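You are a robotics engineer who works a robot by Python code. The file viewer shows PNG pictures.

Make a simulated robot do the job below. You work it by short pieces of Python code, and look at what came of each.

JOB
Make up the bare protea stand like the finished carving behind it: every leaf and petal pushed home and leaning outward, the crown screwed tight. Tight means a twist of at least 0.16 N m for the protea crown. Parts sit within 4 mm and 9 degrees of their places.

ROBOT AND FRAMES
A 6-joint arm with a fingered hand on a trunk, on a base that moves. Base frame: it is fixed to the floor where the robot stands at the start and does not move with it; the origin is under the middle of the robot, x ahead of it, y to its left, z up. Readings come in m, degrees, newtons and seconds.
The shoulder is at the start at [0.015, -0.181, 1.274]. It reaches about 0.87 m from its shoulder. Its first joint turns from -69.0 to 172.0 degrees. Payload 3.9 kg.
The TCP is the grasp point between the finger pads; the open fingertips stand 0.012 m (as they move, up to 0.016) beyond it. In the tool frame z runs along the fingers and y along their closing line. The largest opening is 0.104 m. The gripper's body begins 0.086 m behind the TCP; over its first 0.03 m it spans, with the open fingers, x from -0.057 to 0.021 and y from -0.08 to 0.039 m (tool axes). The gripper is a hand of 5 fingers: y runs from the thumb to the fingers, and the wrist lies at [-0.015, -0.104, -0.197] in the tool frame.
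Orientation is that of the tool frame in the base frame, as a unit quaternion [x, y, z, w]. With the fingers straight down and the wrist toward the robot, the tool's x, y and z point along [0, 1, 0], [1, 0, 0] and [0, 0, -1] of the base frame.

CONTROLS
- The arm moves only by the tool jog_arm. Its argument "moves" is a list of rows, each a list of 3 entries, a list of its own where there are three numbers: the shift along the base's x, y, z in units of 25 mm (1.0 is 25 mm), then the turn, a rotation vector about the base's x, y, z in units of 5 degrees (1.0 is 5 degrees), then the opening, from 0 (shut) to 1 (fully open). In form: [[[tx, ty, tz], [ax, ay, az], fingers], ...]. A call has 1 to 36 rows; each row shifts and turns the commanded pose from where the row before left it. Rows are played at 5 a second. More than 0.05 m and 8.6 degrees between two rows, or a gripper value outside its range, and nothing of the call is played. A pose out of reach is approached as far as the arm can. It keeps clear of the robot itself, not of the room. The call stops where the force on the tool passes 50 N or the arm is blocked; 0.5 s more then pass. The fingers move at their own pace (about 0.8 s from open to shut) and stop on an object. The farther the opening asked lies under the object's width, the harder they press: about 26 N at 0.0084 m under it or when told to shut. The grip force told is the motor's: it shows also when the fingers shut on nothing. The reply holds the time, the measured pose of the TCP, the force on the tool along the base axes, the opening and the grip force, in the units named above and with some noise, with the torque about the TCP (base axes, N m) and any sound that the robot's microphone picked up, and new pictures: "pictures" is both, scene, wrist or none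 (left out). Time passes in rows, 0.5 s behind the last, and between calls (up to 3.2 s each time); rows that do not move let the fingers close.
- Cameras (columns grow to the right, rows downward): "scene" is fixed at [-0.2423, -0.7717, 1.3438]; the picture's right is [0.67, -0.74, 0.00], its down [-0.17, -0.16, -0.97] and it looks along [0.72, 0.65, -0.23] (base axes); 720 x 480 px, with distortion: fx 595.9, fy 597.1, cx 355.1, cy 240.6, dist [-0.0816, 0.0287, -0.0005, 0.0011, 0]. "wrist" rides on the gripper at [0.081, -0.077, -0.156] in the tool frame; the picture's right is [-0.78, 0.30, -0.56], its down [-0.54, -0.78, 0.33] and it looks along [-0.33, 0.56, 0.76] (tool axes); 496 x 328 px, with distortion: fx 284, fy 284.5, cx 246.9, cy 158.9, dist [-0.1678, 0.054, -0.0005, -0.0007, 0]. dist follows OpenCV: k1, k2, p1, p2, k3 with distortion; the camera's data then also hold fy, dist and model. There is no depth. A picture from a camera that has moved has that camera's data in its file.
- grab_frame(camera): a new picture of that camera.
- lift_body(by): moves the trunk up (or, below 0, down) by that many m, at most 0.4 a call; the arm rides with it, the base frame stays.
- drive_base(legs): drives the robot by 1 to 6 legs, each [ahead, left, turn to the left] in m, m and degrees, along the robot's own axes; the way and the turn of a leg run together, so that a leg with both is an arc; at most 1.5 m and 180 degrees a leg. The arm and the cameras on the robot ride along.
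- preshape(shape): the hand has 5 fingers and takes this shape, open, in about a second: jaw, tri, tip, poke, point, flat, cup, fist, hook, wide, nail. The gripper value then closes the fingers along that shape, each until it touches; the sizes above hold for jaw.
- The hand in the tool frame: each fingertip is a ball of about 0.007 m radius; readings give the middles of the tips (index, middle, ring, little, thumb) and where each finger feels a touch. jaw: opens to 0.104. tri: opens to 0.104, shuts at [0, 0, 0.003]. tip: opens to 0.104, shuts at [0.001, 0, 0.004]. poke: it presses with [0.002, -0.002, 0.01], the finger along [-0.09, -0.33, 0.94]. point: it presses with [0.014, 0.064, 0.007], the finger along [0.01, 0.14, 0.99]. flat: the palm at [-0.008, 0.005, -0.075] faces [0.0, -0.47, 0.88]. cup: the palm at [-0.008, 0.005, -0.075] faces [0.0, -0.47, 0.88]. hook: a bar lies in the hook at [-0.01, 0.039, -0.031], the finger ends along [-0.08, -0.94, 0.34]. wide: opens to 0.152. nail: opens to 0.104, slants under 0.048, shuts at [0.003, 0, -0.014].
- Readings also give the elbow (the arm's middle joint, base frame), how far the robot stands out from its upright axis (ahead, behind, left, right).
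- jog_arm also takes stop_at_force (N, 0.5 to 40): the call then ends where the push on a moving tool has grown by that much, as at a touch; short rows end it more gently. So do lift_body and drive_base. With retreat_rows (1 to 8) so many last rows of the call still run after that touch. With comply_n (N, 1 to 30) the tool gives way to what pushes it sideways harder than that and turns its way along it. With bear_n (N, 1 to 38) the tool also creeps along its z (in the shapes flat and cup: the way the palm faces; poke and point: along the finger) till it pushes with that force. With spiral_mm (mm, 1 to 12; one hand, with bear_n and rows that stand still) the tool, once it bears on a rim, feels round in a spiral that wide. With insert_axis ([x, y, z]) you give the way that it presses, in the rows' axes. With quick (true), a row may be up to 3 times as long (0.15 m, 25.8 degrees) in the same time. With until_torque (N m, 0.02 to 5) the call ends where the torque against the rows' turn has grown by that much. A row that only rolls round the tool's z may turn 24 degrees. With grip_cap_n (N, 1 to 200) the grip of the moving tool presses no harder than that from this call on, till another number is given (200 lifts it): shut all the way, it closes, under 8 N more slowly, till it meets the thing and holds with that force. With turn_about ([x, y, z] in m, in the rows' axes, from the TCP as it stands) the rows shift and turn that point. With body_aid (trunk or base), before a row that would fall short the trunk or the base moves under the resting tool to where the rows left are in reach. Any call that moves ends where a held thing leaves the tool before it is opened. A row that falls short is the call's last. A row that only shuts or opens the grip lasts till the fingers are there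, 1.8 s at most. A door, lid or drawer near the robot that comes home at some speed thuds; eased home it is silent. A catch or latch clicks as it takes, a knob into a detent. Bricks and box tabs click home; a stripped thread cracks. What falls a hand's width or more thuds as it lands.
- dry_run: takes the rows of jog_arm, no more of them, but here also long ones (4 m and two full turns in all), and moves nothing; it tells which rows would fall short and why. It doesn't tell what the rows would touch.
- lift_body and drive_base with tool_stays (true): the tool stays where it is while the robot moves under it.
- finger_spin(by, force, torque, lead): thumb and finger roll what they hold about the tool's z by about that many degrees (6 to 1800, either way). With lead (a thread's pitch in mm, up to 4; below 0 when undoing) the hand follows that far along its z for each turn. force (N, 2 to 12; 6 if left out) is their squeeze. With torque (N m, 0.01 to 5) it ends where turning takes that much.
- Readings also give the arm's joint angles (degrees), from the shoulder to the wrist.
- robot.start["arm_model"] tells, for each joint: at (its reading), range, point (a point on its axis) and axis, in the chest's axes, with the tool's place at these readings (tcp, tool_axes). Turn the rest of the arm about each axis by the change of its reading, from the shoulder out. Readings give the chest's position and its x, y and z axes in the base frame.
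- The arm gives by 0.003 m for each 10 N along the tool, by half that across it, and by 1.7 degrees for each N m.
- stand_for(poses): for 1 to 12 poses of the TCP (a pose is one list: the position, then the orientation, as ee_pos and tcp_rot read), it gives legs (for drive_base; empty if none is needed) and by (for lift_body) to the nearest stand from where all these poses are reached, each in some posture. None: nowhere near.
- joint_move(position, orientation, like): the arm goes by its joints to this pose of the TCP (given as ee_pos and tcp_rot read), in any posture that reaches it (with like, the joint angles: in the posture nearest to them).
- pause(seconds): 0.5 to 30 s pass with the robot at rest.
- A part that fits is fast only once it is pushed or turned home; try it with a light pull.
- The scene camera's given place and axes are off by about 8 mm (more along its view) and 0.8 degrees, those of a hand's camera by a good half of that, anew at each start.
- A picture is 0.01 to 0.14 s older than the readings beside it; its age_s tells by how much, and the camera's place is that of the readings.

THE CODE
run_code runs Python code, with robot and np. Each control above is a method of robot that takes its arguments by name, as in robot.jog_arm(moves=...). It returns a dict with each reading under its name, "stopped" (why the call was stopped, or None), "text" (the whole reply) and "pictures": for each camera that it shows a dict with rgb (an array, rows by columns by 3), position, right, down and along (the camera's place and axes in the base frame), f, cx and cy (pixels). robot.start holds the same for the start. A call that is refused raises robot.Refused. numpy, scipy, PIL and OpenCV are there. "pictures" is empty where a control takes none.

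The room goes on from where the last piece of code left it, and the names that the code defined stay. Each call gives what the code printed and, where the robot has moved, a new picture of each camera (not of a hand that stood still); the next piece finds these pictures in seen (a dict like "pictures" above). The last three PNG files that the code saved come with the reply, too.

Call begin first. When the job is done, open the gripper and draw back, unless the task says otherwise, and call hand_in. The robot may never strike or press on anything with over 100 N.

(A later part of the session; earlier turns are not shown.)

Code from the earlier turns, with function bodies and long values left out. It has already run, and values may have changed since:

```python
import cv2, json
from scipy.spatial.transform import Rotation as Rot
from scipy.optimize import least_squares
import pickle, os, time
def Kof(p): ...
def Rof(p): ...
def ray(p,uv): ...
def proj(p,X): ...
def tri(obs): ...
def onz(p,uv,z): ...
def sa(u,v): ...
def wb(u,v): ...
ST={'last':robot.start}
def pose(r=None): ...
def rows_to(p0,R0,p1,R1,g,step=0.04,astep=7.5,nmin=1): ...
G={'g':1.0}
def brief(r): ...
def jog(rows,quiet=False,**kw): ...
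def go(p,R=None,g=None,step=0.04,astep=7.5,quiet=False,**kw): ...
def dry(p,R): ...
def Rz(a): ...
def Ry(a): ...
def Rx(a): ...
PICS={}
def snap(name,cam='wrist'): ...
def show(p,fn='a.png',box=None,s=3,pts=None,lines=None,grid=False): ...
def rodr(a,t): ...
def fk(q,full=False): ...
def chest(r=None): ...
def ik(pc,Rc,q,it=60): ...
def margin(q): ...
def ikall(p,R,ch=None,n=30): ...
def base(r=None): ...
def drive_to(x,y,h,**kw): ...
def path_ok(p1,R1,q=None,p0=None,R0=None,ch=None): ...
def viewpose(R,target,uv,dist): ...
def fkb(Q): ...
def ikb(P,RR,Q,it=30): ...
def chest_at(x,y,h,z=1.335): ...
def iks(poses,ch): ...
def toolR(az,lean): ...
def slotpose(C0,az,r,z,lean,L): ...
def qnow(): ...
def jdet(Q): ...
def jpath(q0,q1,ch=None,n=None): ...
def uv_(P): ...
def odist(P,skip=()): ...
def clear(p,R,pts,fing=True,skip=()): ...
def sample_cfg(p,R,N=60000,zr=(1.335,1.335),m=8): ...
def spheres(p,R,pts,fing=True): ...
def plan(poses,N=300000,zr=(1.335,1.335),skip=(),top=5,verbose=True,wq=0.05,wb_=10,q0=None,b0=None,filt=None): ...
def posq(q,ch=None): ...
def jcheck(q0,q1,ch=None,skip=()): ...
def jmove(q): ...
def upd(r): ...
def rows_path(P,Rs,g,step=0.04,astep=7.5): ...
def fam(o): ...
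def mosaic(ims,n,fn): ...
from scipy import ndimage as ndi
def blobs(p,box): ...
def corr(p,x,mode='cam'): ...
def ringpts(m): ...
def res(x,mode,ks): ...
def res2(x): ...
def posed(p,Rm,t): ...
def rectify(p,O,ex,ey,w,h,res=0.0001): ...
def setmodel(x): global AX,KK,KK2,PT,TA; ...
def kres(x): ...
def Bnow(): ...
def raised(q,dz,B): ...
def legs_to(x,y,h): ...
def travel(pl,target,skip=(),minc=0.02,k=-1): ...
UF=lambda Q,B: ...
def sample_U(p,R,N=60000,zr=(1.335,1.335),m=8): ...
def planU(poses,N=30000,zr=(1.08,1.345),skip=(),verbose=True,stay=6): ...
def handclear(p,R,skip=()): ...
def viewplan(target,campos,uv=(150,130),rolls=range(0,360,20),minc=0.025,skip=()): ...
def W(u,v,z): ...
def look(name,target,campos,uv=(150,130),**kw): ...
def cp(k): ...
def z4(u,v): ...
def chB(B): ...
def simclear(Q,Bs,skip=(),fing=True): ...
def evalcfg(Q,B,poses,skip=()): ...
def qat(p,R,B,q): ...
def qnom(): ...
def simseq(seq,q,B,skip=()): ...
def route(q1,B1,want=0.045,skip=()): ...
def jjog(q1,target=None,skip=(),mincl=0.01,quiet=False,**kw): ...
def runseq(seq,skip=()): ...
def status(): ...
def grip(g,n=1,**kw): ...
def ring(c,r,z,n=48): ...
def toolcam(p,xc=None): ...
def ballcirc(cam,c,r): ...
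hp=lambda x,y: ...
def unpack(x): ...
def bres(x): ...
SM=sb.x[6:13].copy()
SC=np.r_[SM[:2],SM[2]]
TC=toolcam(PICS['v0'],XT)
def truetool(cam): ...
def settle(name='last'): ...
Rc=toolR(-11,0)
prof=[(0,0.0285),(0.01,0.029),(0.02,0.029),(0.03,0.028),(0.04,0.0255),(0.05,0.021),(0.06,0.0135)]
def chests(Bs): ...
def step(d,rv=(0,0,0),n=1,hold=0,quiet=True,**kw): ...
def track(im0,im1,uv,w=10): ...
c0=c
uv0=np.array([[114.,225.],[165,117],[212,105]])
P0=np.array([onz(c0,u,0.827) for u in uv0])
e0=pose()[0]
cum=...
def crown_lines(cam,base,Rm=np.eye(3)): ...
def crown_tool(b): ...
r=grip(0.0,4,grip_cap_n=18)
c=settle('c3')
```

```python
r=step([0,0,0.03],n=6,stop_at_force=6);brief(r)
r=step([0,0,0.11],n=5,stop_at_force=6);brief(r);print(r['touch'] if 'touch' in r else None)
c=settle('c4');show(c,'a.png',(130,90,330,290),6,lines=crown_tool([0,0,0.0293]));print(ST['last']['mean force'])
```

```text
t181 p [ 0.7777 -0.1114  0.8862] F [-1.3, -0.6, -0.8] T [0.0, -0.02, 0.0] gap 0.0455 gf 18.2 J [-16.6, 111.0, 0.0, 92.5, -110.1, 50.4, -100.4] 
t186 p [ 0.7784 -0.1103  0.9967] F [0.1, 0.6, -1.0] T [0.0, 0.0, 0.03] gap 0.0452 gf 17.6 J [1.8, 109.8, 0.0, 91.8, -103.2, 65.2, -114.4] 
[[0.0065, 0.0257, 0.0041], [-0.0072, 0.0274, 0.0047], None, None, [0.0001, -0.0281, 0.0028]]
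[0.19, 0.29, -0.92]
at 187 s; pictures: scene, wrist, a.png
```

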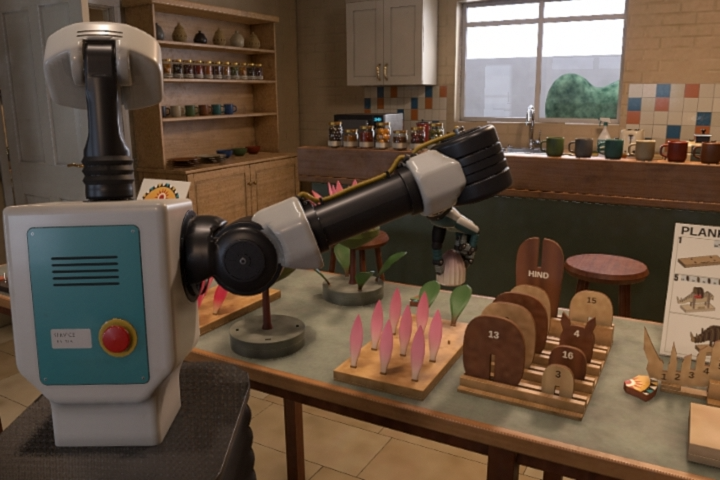

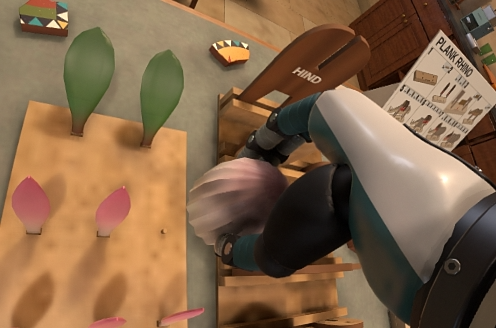

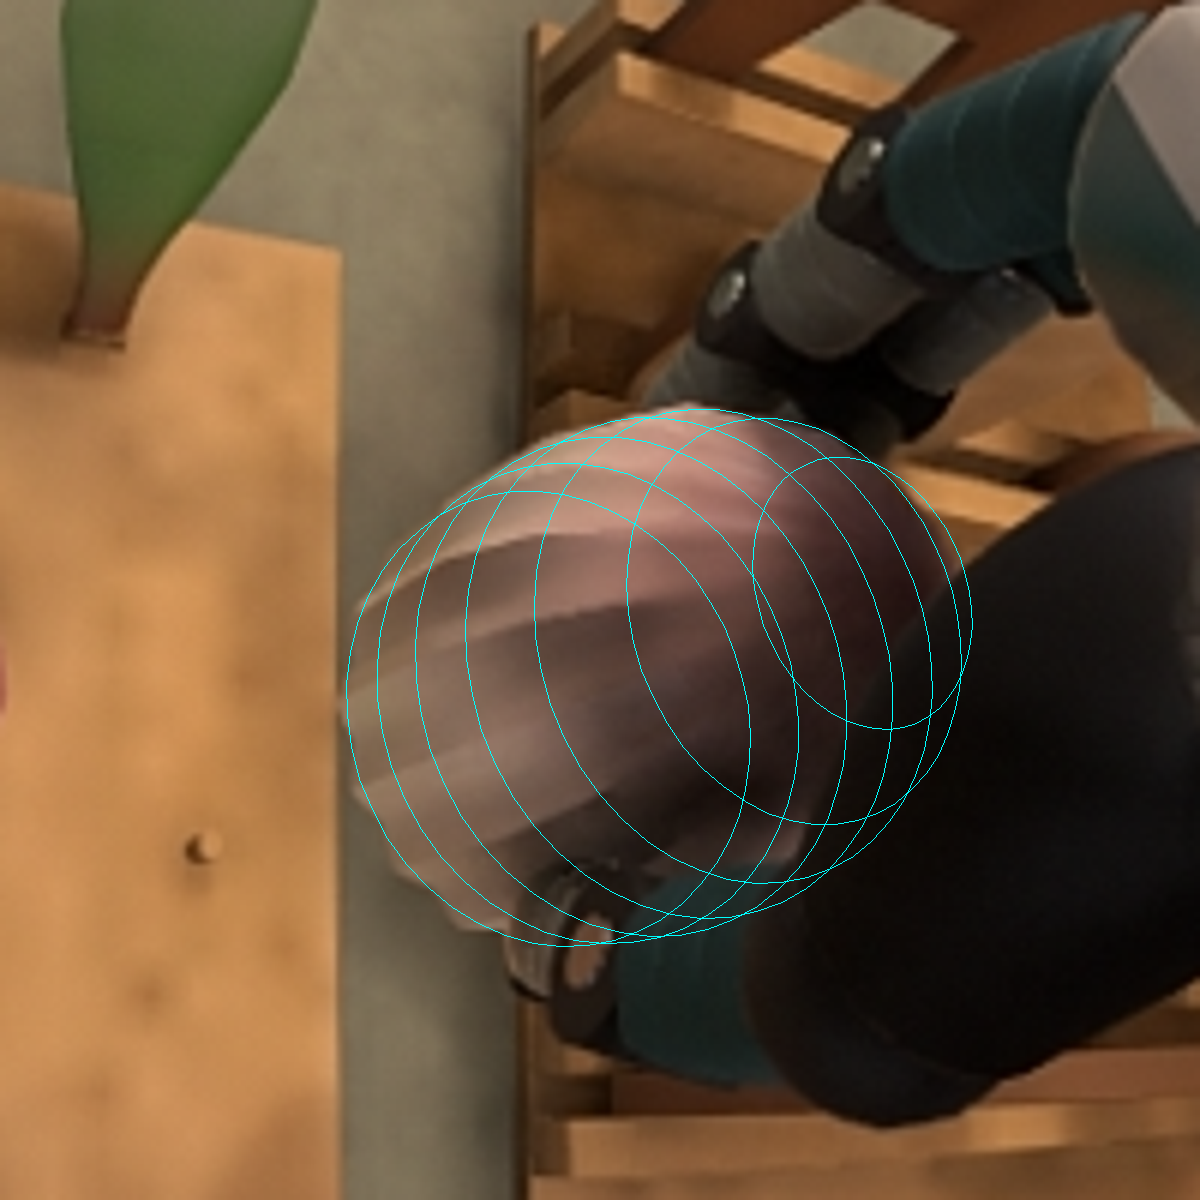

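```python
FS=np.array([[-.015,0.03,-.03,.04],[0,-.04,-.02,.025],[0,0,0.01,.035]])
Pc=np.r_[SC[:2],1.05];best=[]
for yaw0 in range(-180,180,30):
    Q,B=sample_U(Pc,toolR(yaw0,0),N=40000,zr=(1.27,1.345));Q,B=Q[:700],B[:700]
    if len(Q)==0: continue
    c_,Cm=chests(B);alive=np.ones(len(Q),bool);rngs=np.zeros(len(Q));Q0_=None;mm=np.full(len(Q),99.);ss=mm.copy()
    for k in range(0,24):
        R=toolR(yaw0-15*k,0)
        Q,ok,mg,sv=ikb(np.einsum('nji,nj->ni',Cm,Pc-c_),Cm.transpose(0,2,1)@R.as_matrix(),Q,7)
        if k==0:Q0_=Q.copy()
        alive&=ok&(mg>10)&(sv>0.04)&(jdet(Q)[0]<0)&(Q[:,1]>92);rngs[alive]=15*k;mm[alive]=np.minimum(mm,mg)[alive];ss[alive]=np.minimum(ss,sv)[alive]
        if not alive.any():break
    i=np.argmax(rngs+np.minimum(mm,20)*(rngs>0));print(yaw0,rngs[i],Q0_[i].round(0),B[i].round(3),mm[i].round(0),ss[i].round(3));best.append((rngs[i],yaw0,Q0_[i],B[i]))
```

```text
-180 75.0 [-51. 132.   0.  69.  -1.  75.  46.] [ 0.089 -0.157 79.884  1.279] 15.0 0.042
-150 90.0 [-52. 135.   0.  65. -38.  93. -10.] [-0.046  0.355 38.819  1.286] 12.0 0.055
-120 120.0 [-42. 133.   0.  78. -61.  86. -28.] [-0.032  0.419 35.462  1.285] 14.0 0.047
-90 150.0 [-29. 126.   0.  89. -85.  82. -47.] [-0.038  0.476 32.369  1.27 ] 14.0 0.052
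-60 180.0 [-22. 124.   0. 104. -99.  75. -57.] [-0.031  0.418 34.15   1.271] 12.0 0.053
-30 180.0 [ -15.  115.    0.  109. -108.   80.  -63.] [-0.053  0.181 57.579  1.272] 14.0 0.042
0 195.0 [ -15.  114.    0.  104. -109.   77.  -69.] [ 0.015 -0.109 85.706  1.274] 14.0 0.043
30 75.0 [ -23.  106.    0.   73.  -82.   35. -156.] [-0.198  0.103 61.362  1.287] 11.0 0.042
60 75.0 [-48. 118.   0.  72.   3.  34.  96.] [-0.155  0.347 34.973  1.309] 12.0 0.04
90 75.0 [-51. 124.   0.  69.   9.  48.  79.] [-0.14   0.194 44.298  1.294] 14.0 0.043
120 75.0 [-42. 131.   0.  86.   0.  56.  64.] [-0.021  0.2   37.663  1.271] 12.0 0.044
150 120.0 [-53. 122.   0.  63.   5.  64.  65.] [ 0.045 -0.218 86.241  1.294] 10.0 0.041
at 187 s; pictures: none, as the robot has not moved
```

```python
_,yaw0,q_,Bs_=[b for b in best if b[1]==-60][0]
R=toolR(-60,0);tp=np.r_[SC[:2],1.095]
q,ok,mg,sv=qat(tp,R,Bs_,q_);print(q,ok,mg,sv)
r=travel(dict(Q=[q],B=Bs_),(tp,R));status()
def shiftcam(cam,e): return posed(cam,Rot.from_rotvec(e[3:6]).as_matrix()@Rof(cam),cam['position']+e[:3])
def blobs(p,box,amin=25,amax=330):
    x0,y0,x1,y1=box;s=4
    im=cv2.resize(p['rgb'][y0:y1,x0:x1].astype(np.float32).sum(2),None,fx=s,fy=s,interpolation=cv2.INTER_CUBIC)
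    bg=cv2.morphologyEx(im,cv2.MORPH_CLOSE,cv2.getStructuringElement(cv2.MORPH_ELLIPSE,(55,55)))
    m=im<0.78*bg;L,n=ndi.label(m);out=[]
    for i,sl in enumerate(ndi.find_objects(L)):
        yy,xx=np.nonzero(L[sl]==i+1);a=len(xx)/s/s
        if amin<a<amax:
            ev=np.linalg.eigvalsh(np.cov(xx,yy))
            if 1.3<ev[1]/ev[0]<9 and a*s*s/(12*np.sqrt(ev[0]*ev[1]))>0.9: out.append([x0+(xx.mean()+sl[1].start+.5)/s-.5,y0+(yy.mean()+sl[0].start+.5)/s-.5])
    return np.array(out).reshape(-1,2)
def fitstand(cam,verbose=True):
    b=blobs(cam,(60,20,330,320));RP=ringpts(SM);D=np.linalg.norm(b[:,None]-proj(cam,RP)[None],axis=2);ok=D.min(1)<7;b=b[ok];j=D.argmin(1)[ok]
    f=lambda e:np.r_[(b-proj(shiftcam(cam,e),RP[j])).ravel()/0.2,e[:3]/0.0015,e[3:]/0.002]
    s=least_squares(f,np.zeros(6),x_scale=0.001,loss='soft_l1')
    if verbose: print('stand fit',len(b),(s.x[:3]*1000).round(1),np.degrees(s.x[3:]).round(2),'rms px %.2f'%(np.sqrt(np.mean(s.fun[:-6]**2))*0.2))
    return shiftcam(cam,s.x)
c=fitstand(settle('c5'));print(truetool(c)[0]-SC,truetool(c)[1].as_matrix()[:,2])
show(c,'a.png',(100,70,330,300),5,pts=proj(c,ringpts(SM)),lines=crown_tool([0,0,0.0293])[:1])
```

```text
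[-14.475  123.7174   0.     103.933  -96.6587  80.1697 -62.2271] True 23.282587519983622 0.07181205766057068
route clearance 0.047 [('lift', 1.27), ('turn', 34.15), ('xy', [-0.03, 0.42]), ('lift', 1.27)]
  left over [-0.0003 -0.0035 -0.0044] 0.4
t197 p [0.5491 0.2272 1.0945] F [0.4, 0.8, -0.7] T [-0.01, -0.05, -0.04] gap 0.0443 gf 17.6 J [-17.9, 127.4, 0.0, 101.8, -93.2, 77.5, -63.0] 
base [-0.0302  0.4164 34.3   ] chest z 1.267 ypr [34.2  1.3  0.2] arm clear 0.150 hand 0.015 q [-17.9 127.4   0.  101.8 -93.2  77.5 -63. ] tcp [0.5491 0.2272 1.0945] [-0.001 -0.001]
stand fit 9 [ 0.3  1.8 -0.6] [ 0.04 -0.02  0.  ] rms px 0.10
[-0.0007 -0.0007  0.0779] [-0.0026  0.0054 -1.    ]
at 198 s; pictures: scene, wrist, a.png
```

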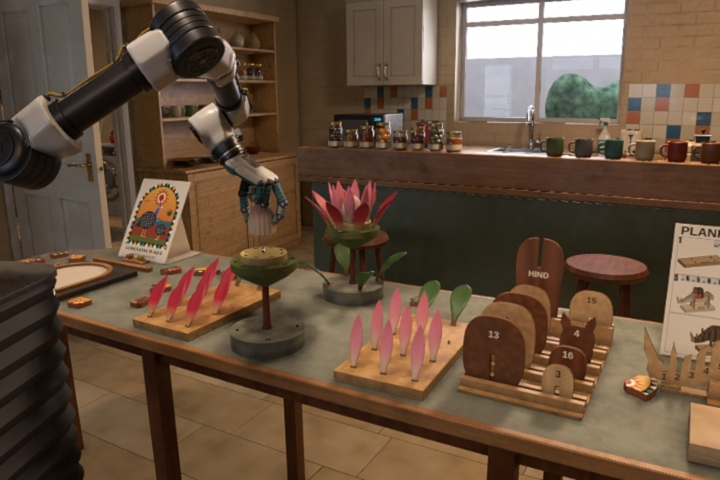

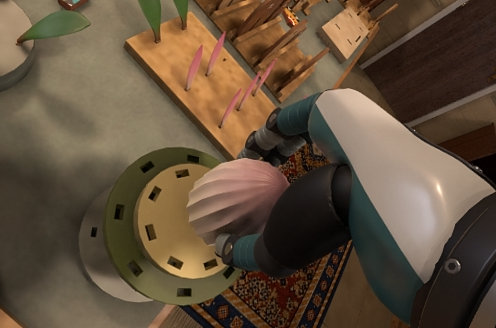

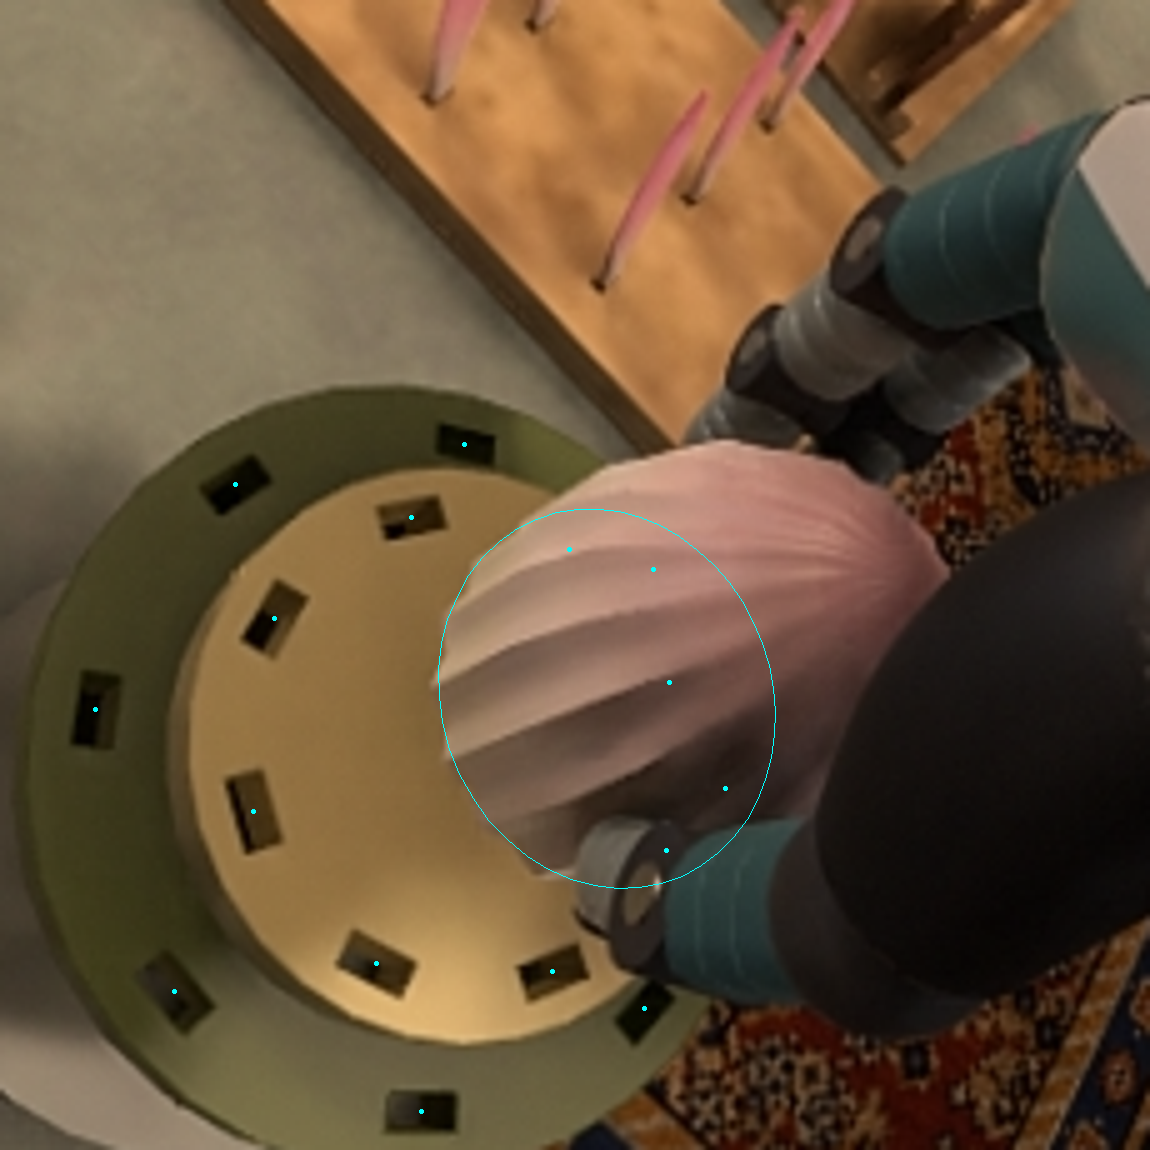

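```python
CB=np.array([0.0003,0.0007,0.0293])
def crown_err():
    c=fitstand(settle(),False);p,R=truetool(c);e=p+R.apply(CB)-SC;print('crown base rel. disc centre mm',(e*1000).round(1),'tilt',np.degrees(R.as_matrix()[:2,2]).round(1),'F',ST['last']['mean force']);return e
e=crown_err()
r=step(np.array([0,0,0.016])-e,n=4,stop_at_force=3);brief(r)
for i in range(4):
    e=crown_err()
    if np.hypot(*e[:2])<0.0006: break
    step(np.r_[-e[:2]*0.9,0])
r=step([0,0,-0.015],n=15,stop_at_force=2.5);print(r['text']);e=crown_err()
```

```text
crown base rel. disc centre mm [-0.4 -1.3 48.2] tilt [-0.1  0.4] F [0.01, -0.24, -0.65]
t200 p [0.5495 0.227  1.0613] F [0.6, -0.9, -1.3] T [0.0, -0.05, 0.0] gap 0.0443 gf 18.0 J [-23.2, 127.7, 0.0, 102.1, -94.8, 73.6, -59.0] 
crown base rel. disc centre mm [ 0.1  0.2 16. ] tilt [-0.1  0.3] F [1.14, -0.06, -0.72]
time_s: 202.5
ee_pos: [0.5505, 0.2283, 1.0552]
tcp_rot: [0.966, 0.26, -0.001, -0.002]
ft_force: [2.2, -1.7, -0.7]
torque: [-0.1, -0.07, 0.02]
finger_gap: 0.0439
grasp_force: 18.4
shape: tri
fingertips: [[0.009, 0.0295, 0.0042], [-0.008, 0.0306, 0.0039], [-0.0253, -0.0056, -0.0648], [-0.037, -0.0057, -0.0693], [0.0, -0.0327, 0.0026]]
touch: [[0.0086, 0.0241, 0.0045], [-0.0086, 0.0268, 0.0049], -, -, [-0.0008, -0.027, 0.0029]]
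joint angles: [-24.6, 128.4, 0.0, 102.0, -94.7, 72.6, -58.0]
elbow: [0.3259, 0.128, 1.4401]
joints allow a turn about the tool's z of: [200.0, -20.0]
trunk travel left (down, up): [-0.37, 0.087]
robot x, y, heading: [-0.0301, 0.4164, 34.3]
stands out: [0.446, 0.303, 0.286, 0.546]
chest position: [-0.0454, 0.3976, 1.2664]
chest axes: [[0.8264, 0.5626, -0.0224], [-0.5627, 0.8267, 0.0046], [0.0211, 0.0088, 0.9997]]
stopped in row 8: the force on the tool changed by as much as was asked; the commanded pose now lies on the row's line, as far along as the tool got
crown base rel. disc centre mm [ 0.5  0.7 10.7] tilt [-0.1  0.1] F [1.56, -2.68, -0.79]
at 203 s; pictures: scene, wrist
```

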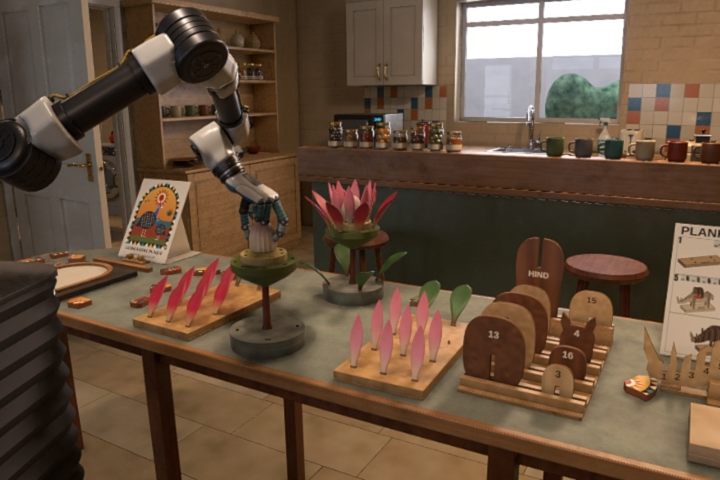

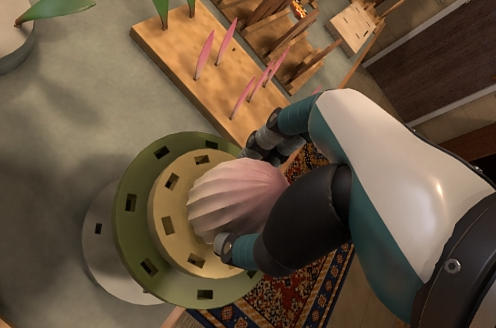

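```python
def force(t=0.6):
    r=upd(robot.pause(seconds=t));return np.array(r['mean force'])
step([0.0004,-0.0007,0]);print(force(1))
for i in range(6):
    r=step([0,0,-0.0015],n=2,stop_at_force=4);f=force(1);e=crown_err();print(f,r['stopped'],[l for l in r['text'].split('\n') if 'sound' in l or 'click' in l])
    if f[2]>1.5:break
    if np.hypot(*f[:2])>1.5: step(np.r_[f[:2]*0.00015,0])
```

```text
[ 0.07 -0.08 -0.77]
crown base rel. disc centre mm [1.1 0.5 9.6] tilt [-0.1  0.2] F [0.75, -0.21, -0.35]
[ 0.35 -0.09 -0.37] None []
crown base rel. disc centre mm [1.  0.3 9.4] tilt [-0.1  0.3] F [1.58, 0.54, 0.92]
[1.04 0.39 0.72] stopped in row 2: the force on the tool changed by as much as was asked; the commanded pose now lies on the row's line, as far along as the tool got []
crown base rel. disc centre mm [0.7 0.3 9.2] tilt [0.  0.2] F [1.45, 0.17, 3.51]
[1.86 0.1  3.48] None []
at 212 s; pictures: scene, wrist
```

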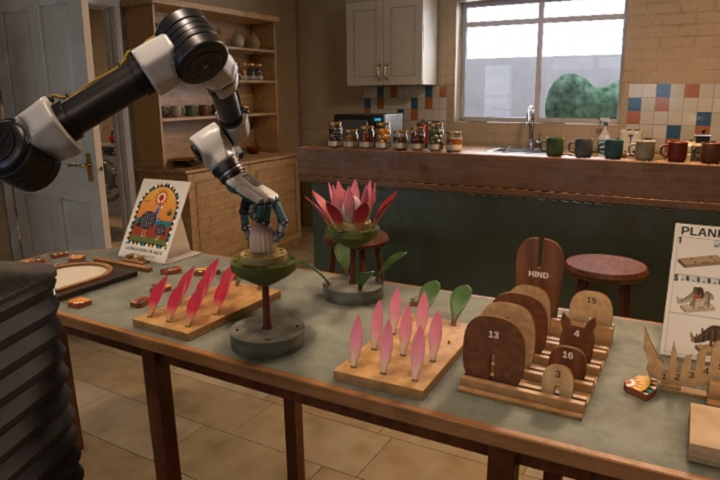

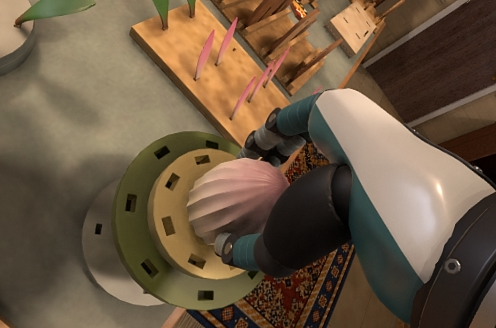

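```python
CB=np.array([-0.0008,0.0005,0.0293])
def yawnow(): y=pose()[1].as_matrix()[:,1];return np.degrees(np.arctan2(y[1],y[0]))
def turn(deg,per=5,**kw):
    n=int(np.ceil(abs(deg)/per));r=jog([[[0,0,0],[0,0,float(deg/n/5)],float(G['g'])]]*n,quiet=True,**kw)
    print('yaw %.1f'%yawnow(),'z',r['ee_pos'][2],'F',r['ft_force'],'T',r['torque'],'gap',r['finger_gap'],'|',r['stopped'],'|',[l for l in r['text'].split('\n') if l.split(':')[0] not in r]);return r
r=turn(-45,bear_n=3,comply_n=2,until_torque=0.12);print(r['text']);e=crown_err()
```

```text
yaw -104.7 z 1.0548 F [0.8, -1.5, 3.7] T [-0.13, 0.02, 0.05] gap 0.044 | None | []
time_s: 213.8
ee_pos: [0.5503, 0.2281, 1.0548]
tcp_rot: [0.992, -0.128, -0.002, 0.001]
ft_force: [0.8, -1.5, 3.7]
torque: [-0.13, 0.02, 0.05]
finger_gap: 0.044
grasp_force: 17.8
shape: tri
fingertips: [[0.0093, 0.0301, 0.0039], [-0.008, 0.0306, 0.0039], [-0.0253, -0.0056, -0.0648], [-0.037, -0.0057, -0.0693], [0.0011, -0.0322, 0.0038]]
touch: [[0.0084, 0.0255, 0.0046], [-0.0091, 0.0269, 0.0054], -, -, [0.0, -0.0273, 0.0038]]
joint angles: [-38.9, 136.8, 0.0, 83.0, -66.0, 83.4, -37.1]
elbow: [0.3624, 0.1868, 1.4331]
joints allow a turn about the tool's z of: [150.0, -70.0]
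trunk travel left (down, up): [-0.37, 0.087]
robot x, y, heading: [-0.0302, 0.4164, 34.3]
stands out: [0.502, 0.303, 0.286, 0.53]
chest position: [-0.0453, 0.3992, 1.2669]
chest axes: [[0.8264, 0.5626, -0.0227], [-0.5626, 0.8267, 0.0037], [0.0209, 0.0097, 0.9997]]
crown base rel. disc centre mm [-0.3  0.   9.1] tilt [-0.2  0. ] F [1.11, -1.5, 1.81]
at 214 s; pictures: scene, wrist
```

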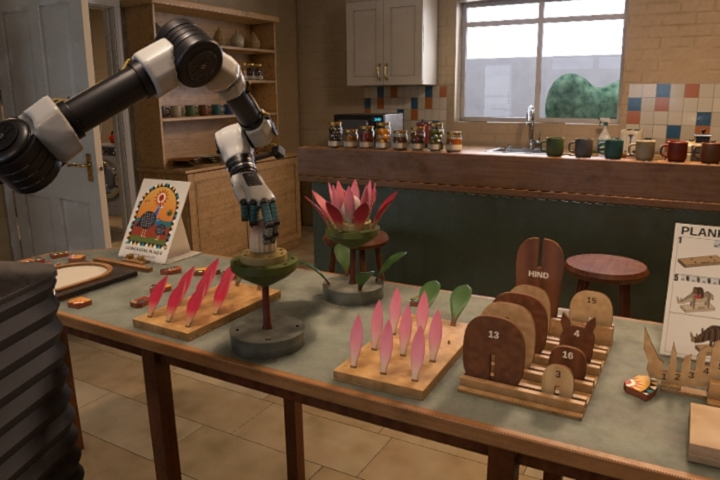

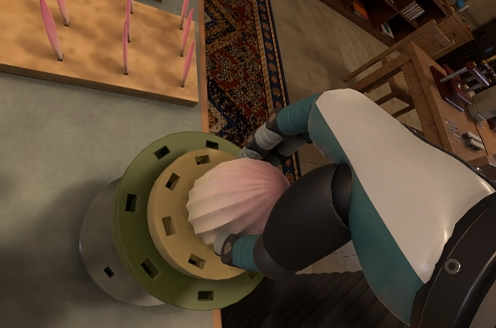

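```python
for i in range(3):
    r=turn(-42,bear_n=3,comply_n=2,until_torque=0.12);e=crown_err();print(r['joint angles'],r["joints allow a turn about the tool's z of"],ST['last']['torque'])
    if r['stopped']:break
```

```text
yaw -147.0 z 1.0549 F [-0.9, -1.8, 2.6] T [-0.03, 0.09, 0.01] gap 0.0437 | None | []
crown base rel. disc centre mm [ 0.  -0.3  9.1] tilt [-0.2  0.3] F [-0.43, -2.24, 2.85]
[-47.9, 134.5, 0.0, 66.1, -43.8, 95.4, -15.8] [110.0, -110.0] [-0.06, 0.14, 0.04]
yaw 170.9 z 1.0538 F [-1.5, 0.8, 3.5] T [0.07, 0.1, 0.03] gap 0.0442 | None | []
crown base rel. disc centre mm [-0.3 -0.6  8.8] tilt [0.1 0.1] F [-1.4, 1.09, 2.22]
[-49.2, 126.6, 0.0, 60.0, -26.0, 97.1, 14.2] [70.0, -150.0] [0.01, 0.12, 0.01]
yaw 128.9 z 1.0552 F [0.3, 1.9, 2.9] T [0.08, 0.06, 0.05] gap 0.0441 | None | []
crown base rel. disc centre mm [-0.4  0.1  8.4] tilt [0. 0.] F [-0.19, 1.95, 2.32]
[-36.6, 112.2, 0.0, 67.5, -22.9, 83.7, 52.1] [20.0, -190.0] [0.05, 0.01, 0.02]
at 223 s; pictures: scene, wrist
```

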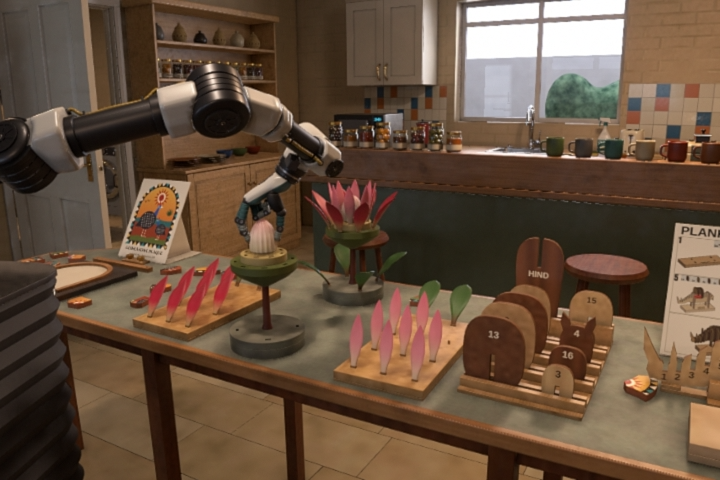

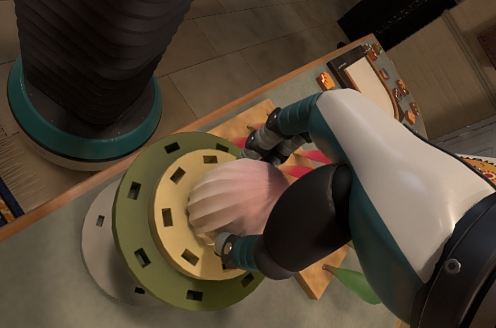

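```python
for i in range(3):
    r=step([0,0,0.001],stop_at_force=4);e=crown_err()
    if ST['last']['mean force'][2]<-2.5:break
```

```text
crown base rel. disc centre mm [-0.3  0.1  8.6] tilt [ 0. -0.] F [-0.45, 2.14, 0.02]
crown base rel. disc centre mm [-0.3  0.1  8.8] tilt [ 0. -0.] F [-0.67, 2.34, -2.47]
crown base rel. disc centre mm [-0.2  0.1  8.9] tilt [-0.1 -0.1] F [-1.43, 2.66, -4.47]
at 226 s; pictures: scene, wrist
```

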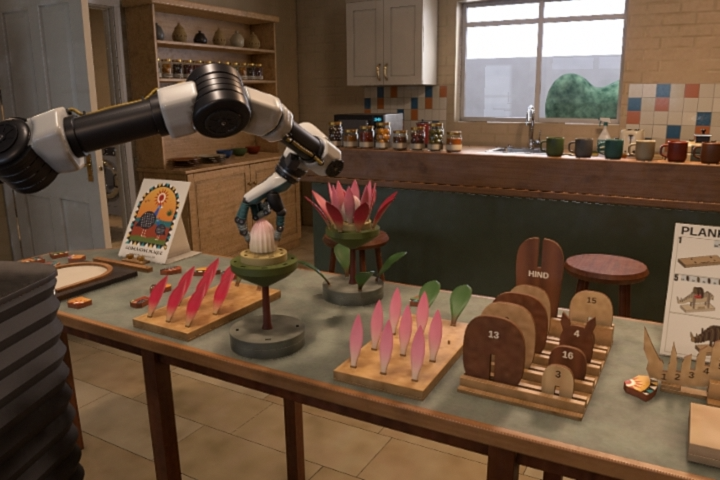

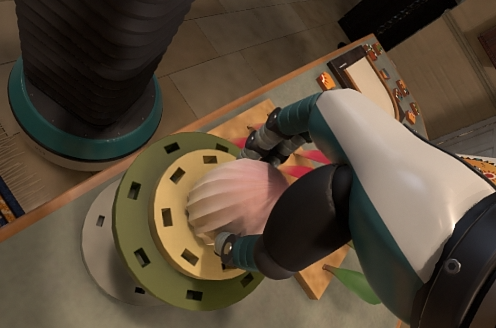

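```python
step([0,0,-0.0015])
def regrip_back(deg=170):
    h=crown_err()[2]
    grip(0.72,3)
    r=jog([[[0,0,0],[0,0,float(deg/22/5)],G['g']]]*22,quiet=True);assert not r['stopped'],r['stopped']
    p,R=pose();go(p,toolR(-60,0),quiet=True)
    for i in range(4):
        e=crown_err()-[0,0,h]
        if np.hypot(*e[:2])<0.0007 and abs(e[2])<0.001: break
        step(-e*0.9)
    grip(0.0,5,grip_cap_n=8);r=grip(0.0,3,grip_cap_n=18);print('closed',r['finger_gap'],r['mean force'],r['torque'])
def stroke(tq=0.12):
    e0=crown_err()
    for i in range(2):
        r=turn(-85,per=5,bear_n=3,comply_n=2,until_torque=tq)
        if r['stopped']:break
    e=crown_err();print('   sank %.1f mm'%((e0[2]-e[2])*1000));return r
for k in range(2):
    regrip_back();r=stroke()
    if r['stopped']:break
show(PICS['last'],'a.png',(100,70,330,300),5)
```

```text
crown base rel. disc centre mm [-0.2  0.2  8.7] tilt [-0.1 -0. ] F [-1.08, 2.16, -1.74]
crown base rel. disc centre mm [-1.5  0.1  8.4] tilt [-0.1  0.3] F [-0.03, -0.02, -0.28]
crown base rel. disc centre mm [ 0.4 -0.2  8.7] tilt [-0.1  0.3] F [0.29, 0.19, 0.34]
closed 0.0445 [0.3, -1.79, 0.23] [-0.01, -0.01, -0.02]
crown base rel. disc centre mm [ 0.1 -0.6  8.6] tilt [-0.1  0.2] F [0.44, -2.66, -0.13]
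yaw -145.1 z 1.0542 F [-1.7, -0.8, 3.4] T [0.0, 0.0, 0.01] gap 0.0436 | None | []
yaw 130.1 z 1.0539 F [0.4, 2.2, 2.3] T [-0.01, -0.04, 0.06] gap 0.0435 | None | []
crown base rel. disc centre mm [-0.5  1.   8.3] tilt [-0.4 -0.2] F [0.45, 3.18, 1.8]
   sank 0.2 mm
crown base rel. disc centre mm [-0.5  1.   8.3] tilt [-0.4 -0.2] F [0.6, 3.0, 1.92]
crown base rel. disc centre mm [-2.7  1.6  7.7] tilt [-0.5 -0.2] F [0.07, -0.03, 0.32]
crown base rel. disc centre mm [-0.1 -0.5  7.8] tilt [-0.4 -0.2] F [-0.12, 0.24, 0.14]
closed 0.0459 [-0.02, -0.28, 0.31] [0.01, 0.02, -0.02]
crown base rel. disc centre mm [-0.3 -0.7  8. ] tilt [-0.5 -0.2] F [0.12, -0.61, -0.04]
yaw -144.9 z 1.0538 F [-1.5, 0.5, 2.0] T [-0.02, -0.01, 0.02] gap 0.0442 | None | []
yaw 129.9 z 1.0537 F [0.7, 2.6, 2.1] T [-0.01, 0.03, 0.02] gap 0.0441 | None | []
crown base rel. disc centre mm [0.1 0.5 7.6] tilt [-0.   0.5] F [0.59, 2.53, 2.47]
   sank 0.4 mm
at 269 s; pictures: scene, wrist, a.png
```

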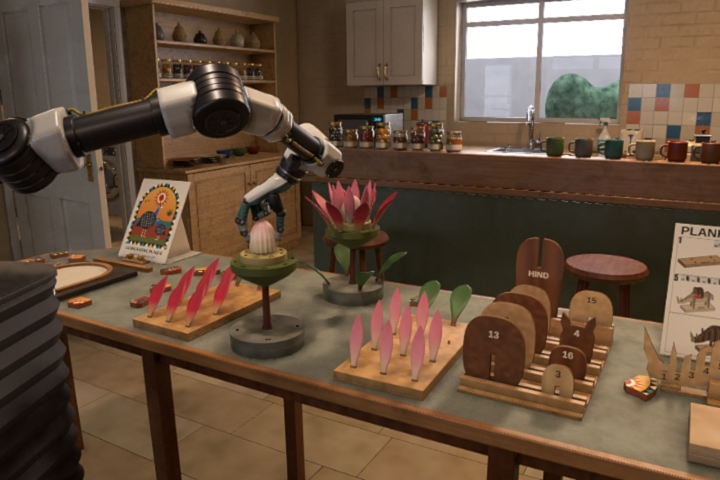

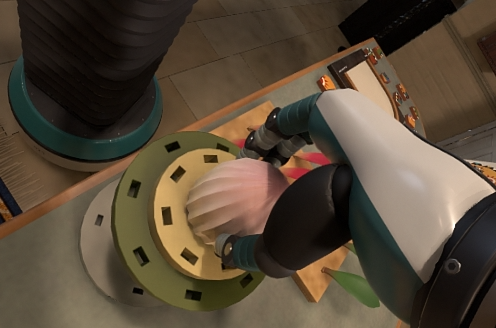

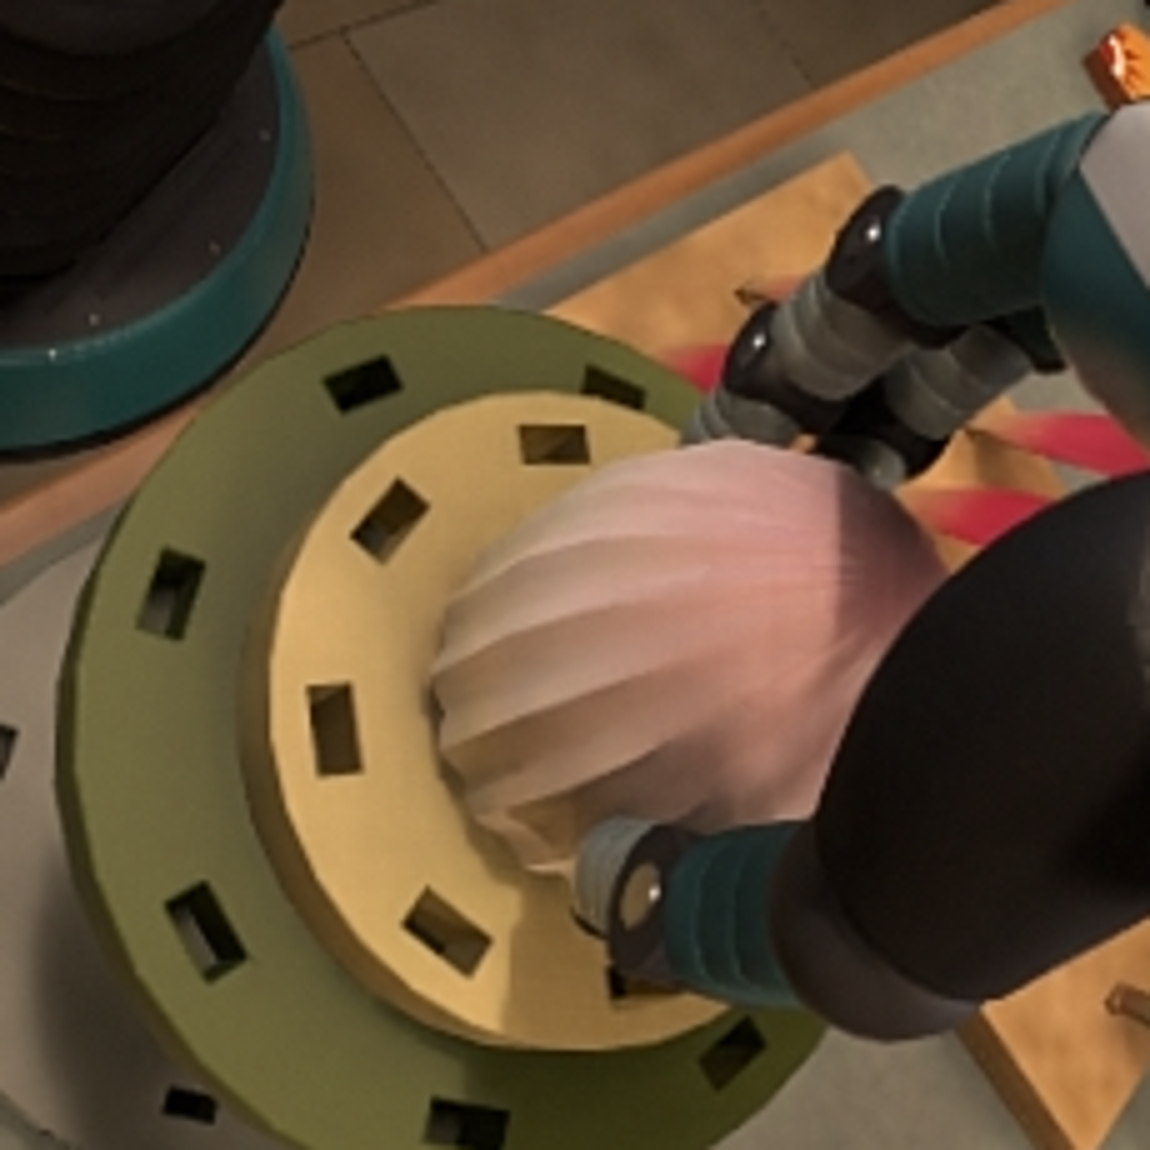

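```python
t=time.time()
for k in range(6):
    regrip_back();r=stroke()
    if r['stopped'] or time.time()-t>240:break
print(time.time()-t)
```

```text
crown base rel. disc centre mm [0.1 0.5 7.6] tilt [-0.   0.5] F [0.56, 2.19, 2.32]
crown base rel. disc centre mm [-0.8 -0.3  5.6] tilt [0.  0.1] F [-0.23, 0.13, -0.32]
crown base rel. disc centre mm [-0.3 -0.3  8.1] tilt [0.  0.1] F [-0.31, -0.06, 0.1]
closed 0.0453 [-0.53, 0.23, 0.77] [0.01, 0.01, -0.01]
crown base rel. disc centre mm [-0.2  0.2  8.2] tilt [0.  0.1] F [-0.45, 0.46, 1.25]
yaw -145.3 z 1.054 F [0.0, -0.8, 2.9] T [-0.02, 0.04, 0.04] gap 0.045 | None | []
yaw 129.7 z 1.0539 F [-1.4, -0.3, 2.4] T [0.08, 0.09, 0.04] gap 0.0442 | None | []
crown base rel. disc centre mm [ 0.6 -0.   7.8] tilt [0. 0.] F [-1.39, 0.39, 2.0]
   sank 0.3 mm
crown base rel. disc centre mm [ 0.6 -0.   7.8] tilt [0. 0.] F [-1.27, -0.09, 2.16]
crown base rel. disc centre mm [-0.5 -0.3  7. ] tilt [ 0.2 -0.2] F [-0.42, -0.04, -0.2]
closed 0.0469 [0.57, -2.04, 0.41] [0.01, 0.01, -0.02]
crown base rel. disc centre mm [-0.7  0.1  6.7] tilt [ 0.1 -0.2] F [0.51, -1.86, 0.98]
yaw -145.1 z 1.0508 F [-0.3, -0.2, 3.5] T [-0.04, -0.02, 0.06] gap 0.0457 | None | []
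yaw 130.0 z 1.0508 F [0.0, 0.5, 2.5] T [0.1, 0.01, 0.07] gap 0.0457 | None | []
crown base rel. disc centre mm [0.3 0.2 6.1] tilt [-0.4  0. ] F [-0.01, 1.43, 2.09]
   sank 0.6 mm
crown base rel. disc centre mm [0.3 0.2 6.1] tilt [-0.4  0. ] F [-0.14, 1.86, 2.56]
crown base rel. disc centre mm [-1.5 -0.1  5.2] tilt [-0.1 -0.1] F [-0.18, -0.06, -0.2]
crown base rel. disc centre mm [ 0.5 -0.1  6.3] tilt [-0.2 -0. ] F [0.36, -0.06, -0.29]
closed 0.0455 [0.2, -0.89, 0.36] [0.01, 0.01, 0.02]
crown base rel. disc centre mm [ 0.5 -0.4  6.3] tilt [-0.1 -0. ] F [0.33, -0.82, 0.6]
yaw -144.8 z 1.0514 F [-1.3, -0.1, 1.8] T [0.02, -0.01, 0.01] gap 0.0451 | None | []
yaw 129.8 z 1.0507 F [-0.4, 2.3, 3.2] T [0.04, 0.03, 0.06] gap 0.0451 | None | []
crown base rel. disc centre mm [-0.6  0.1  5.6] tilt [-0.5 -0. ] F [-0.59, 2.48, 2.47]
   sank 0.7 mm
crown base rel. disc centre mm [-0.6  0.1  5.6] tilt [-0.5 -0. ] F [-0.84, 2.23, 2.52]
crown base rel. disc centre mm [-1.3 -1.4  4.3] tilt [-0.4 -0.1] F [0.17, -0.1, -0.08]
crown base rel. disc centre mm [0.1 0.6 5.4] tilt [-0.4  0.1] F [0.18, 0.04, 0.01]
closed 0.0466 [0.09, -1.17, 0.38] [0.01, 0.02, 0.02]
crown base rel. disc centre mm [-0.1  0.4  5.5] tilt [-0.4  0.1] F [0.31, -1.38, 0.36]
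yaw -115.9 z 1.0503 F [-3.4, -0.1, 0.2] T [0.0, 0.06, 0.06] gap 0.046 | stopped in row 13: the torque grew by the amount asked; the commanded pose is now the measured one | []
crown base rel. disc centre mm [0.2 0.5 5.7] tilt [-0.2  0.4] F [-3.25, -0.1, -0.08]
   sank -0.2 mm
115.13916087150574
at 350 s; pictures: scene, wrist
```

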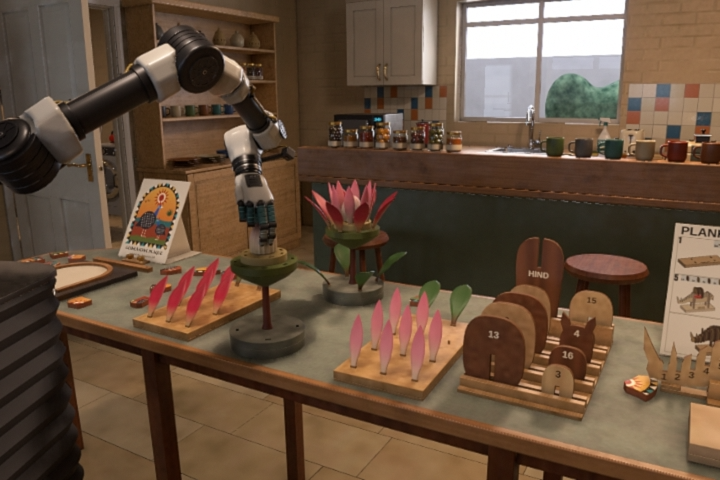

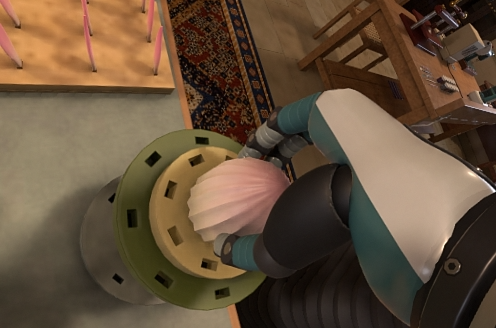

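```python
c=fitstand(settle());
def tq(n=6):
    T=[];Fz=[]
    for i in range(n): r=upd(robot.pause(seconds=0.5));T.append(r['torque']);Fz.append(r['mean force'])
    return np.mean(T,0).round(3),np.mean(Fz,0).round(2)
show(c,'a.png',(150,120,300,270),7,lines=[proj(c,ring(SC,0.0285,SC[2]+h)) for h in (0,0.0057)])
s_=snap('s','scene');mosaic([show(s_,None,(235,215,295,275),12),show(PICS['s2'],None,(235,215,295,275),12)],2,'b.png')
print(tq())
for i in range(4):
    r=turn(-3,per=1.5,until_torque=0.15);print(tq(4))
    if r['stopped']:break
```

```text
stand fit 9 [1.5 1.4 0.2] [ 0.04 -0.05  0.05] rms px 0.10
(array([ 0.012,  0.015, -0.032]), array([-3.05, -0.1 ,  0.35]))
yaw -119.0 z 1.0509 F [-1.5, -1.0, -0.5] T [-0.01, 0.02, 0.06] gap 0.0457 | None | []
(array([-0.01 ,  0.018,  0.128]), array([-1.68, -1.6 ,  0.05]))
yaw -121.8 z 1.051 F [-2.1, -0.4, 2.8] T [-0.02, 0.0, 0.22] gap 0.0451 | None | []
(array([-0.012,  0.   ,  0.235]), array([-2.85, -1.48,  2.18]))
yaw -124.4 z 1.0513 F [-4.0, 0.1, 0.9] T [-0.02, -0.01, 0.29] gap 0.0455 | None | []
(array([-0.012, -0.003,  0.245]), array([-4.02,  0.6 ,  1.74]))
yaw -127.5 z 1.0514 F [-4.2, -0.8, -0.3] T [0.01, 0.0, 0.32] gap 0.0455 | None | []
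(array([-0.03 ,  0.005,  0.292]), array([-3.75,  0.29, -0.13]))
at 364 s; pictures: scene, wrist, a.png, b.png
```

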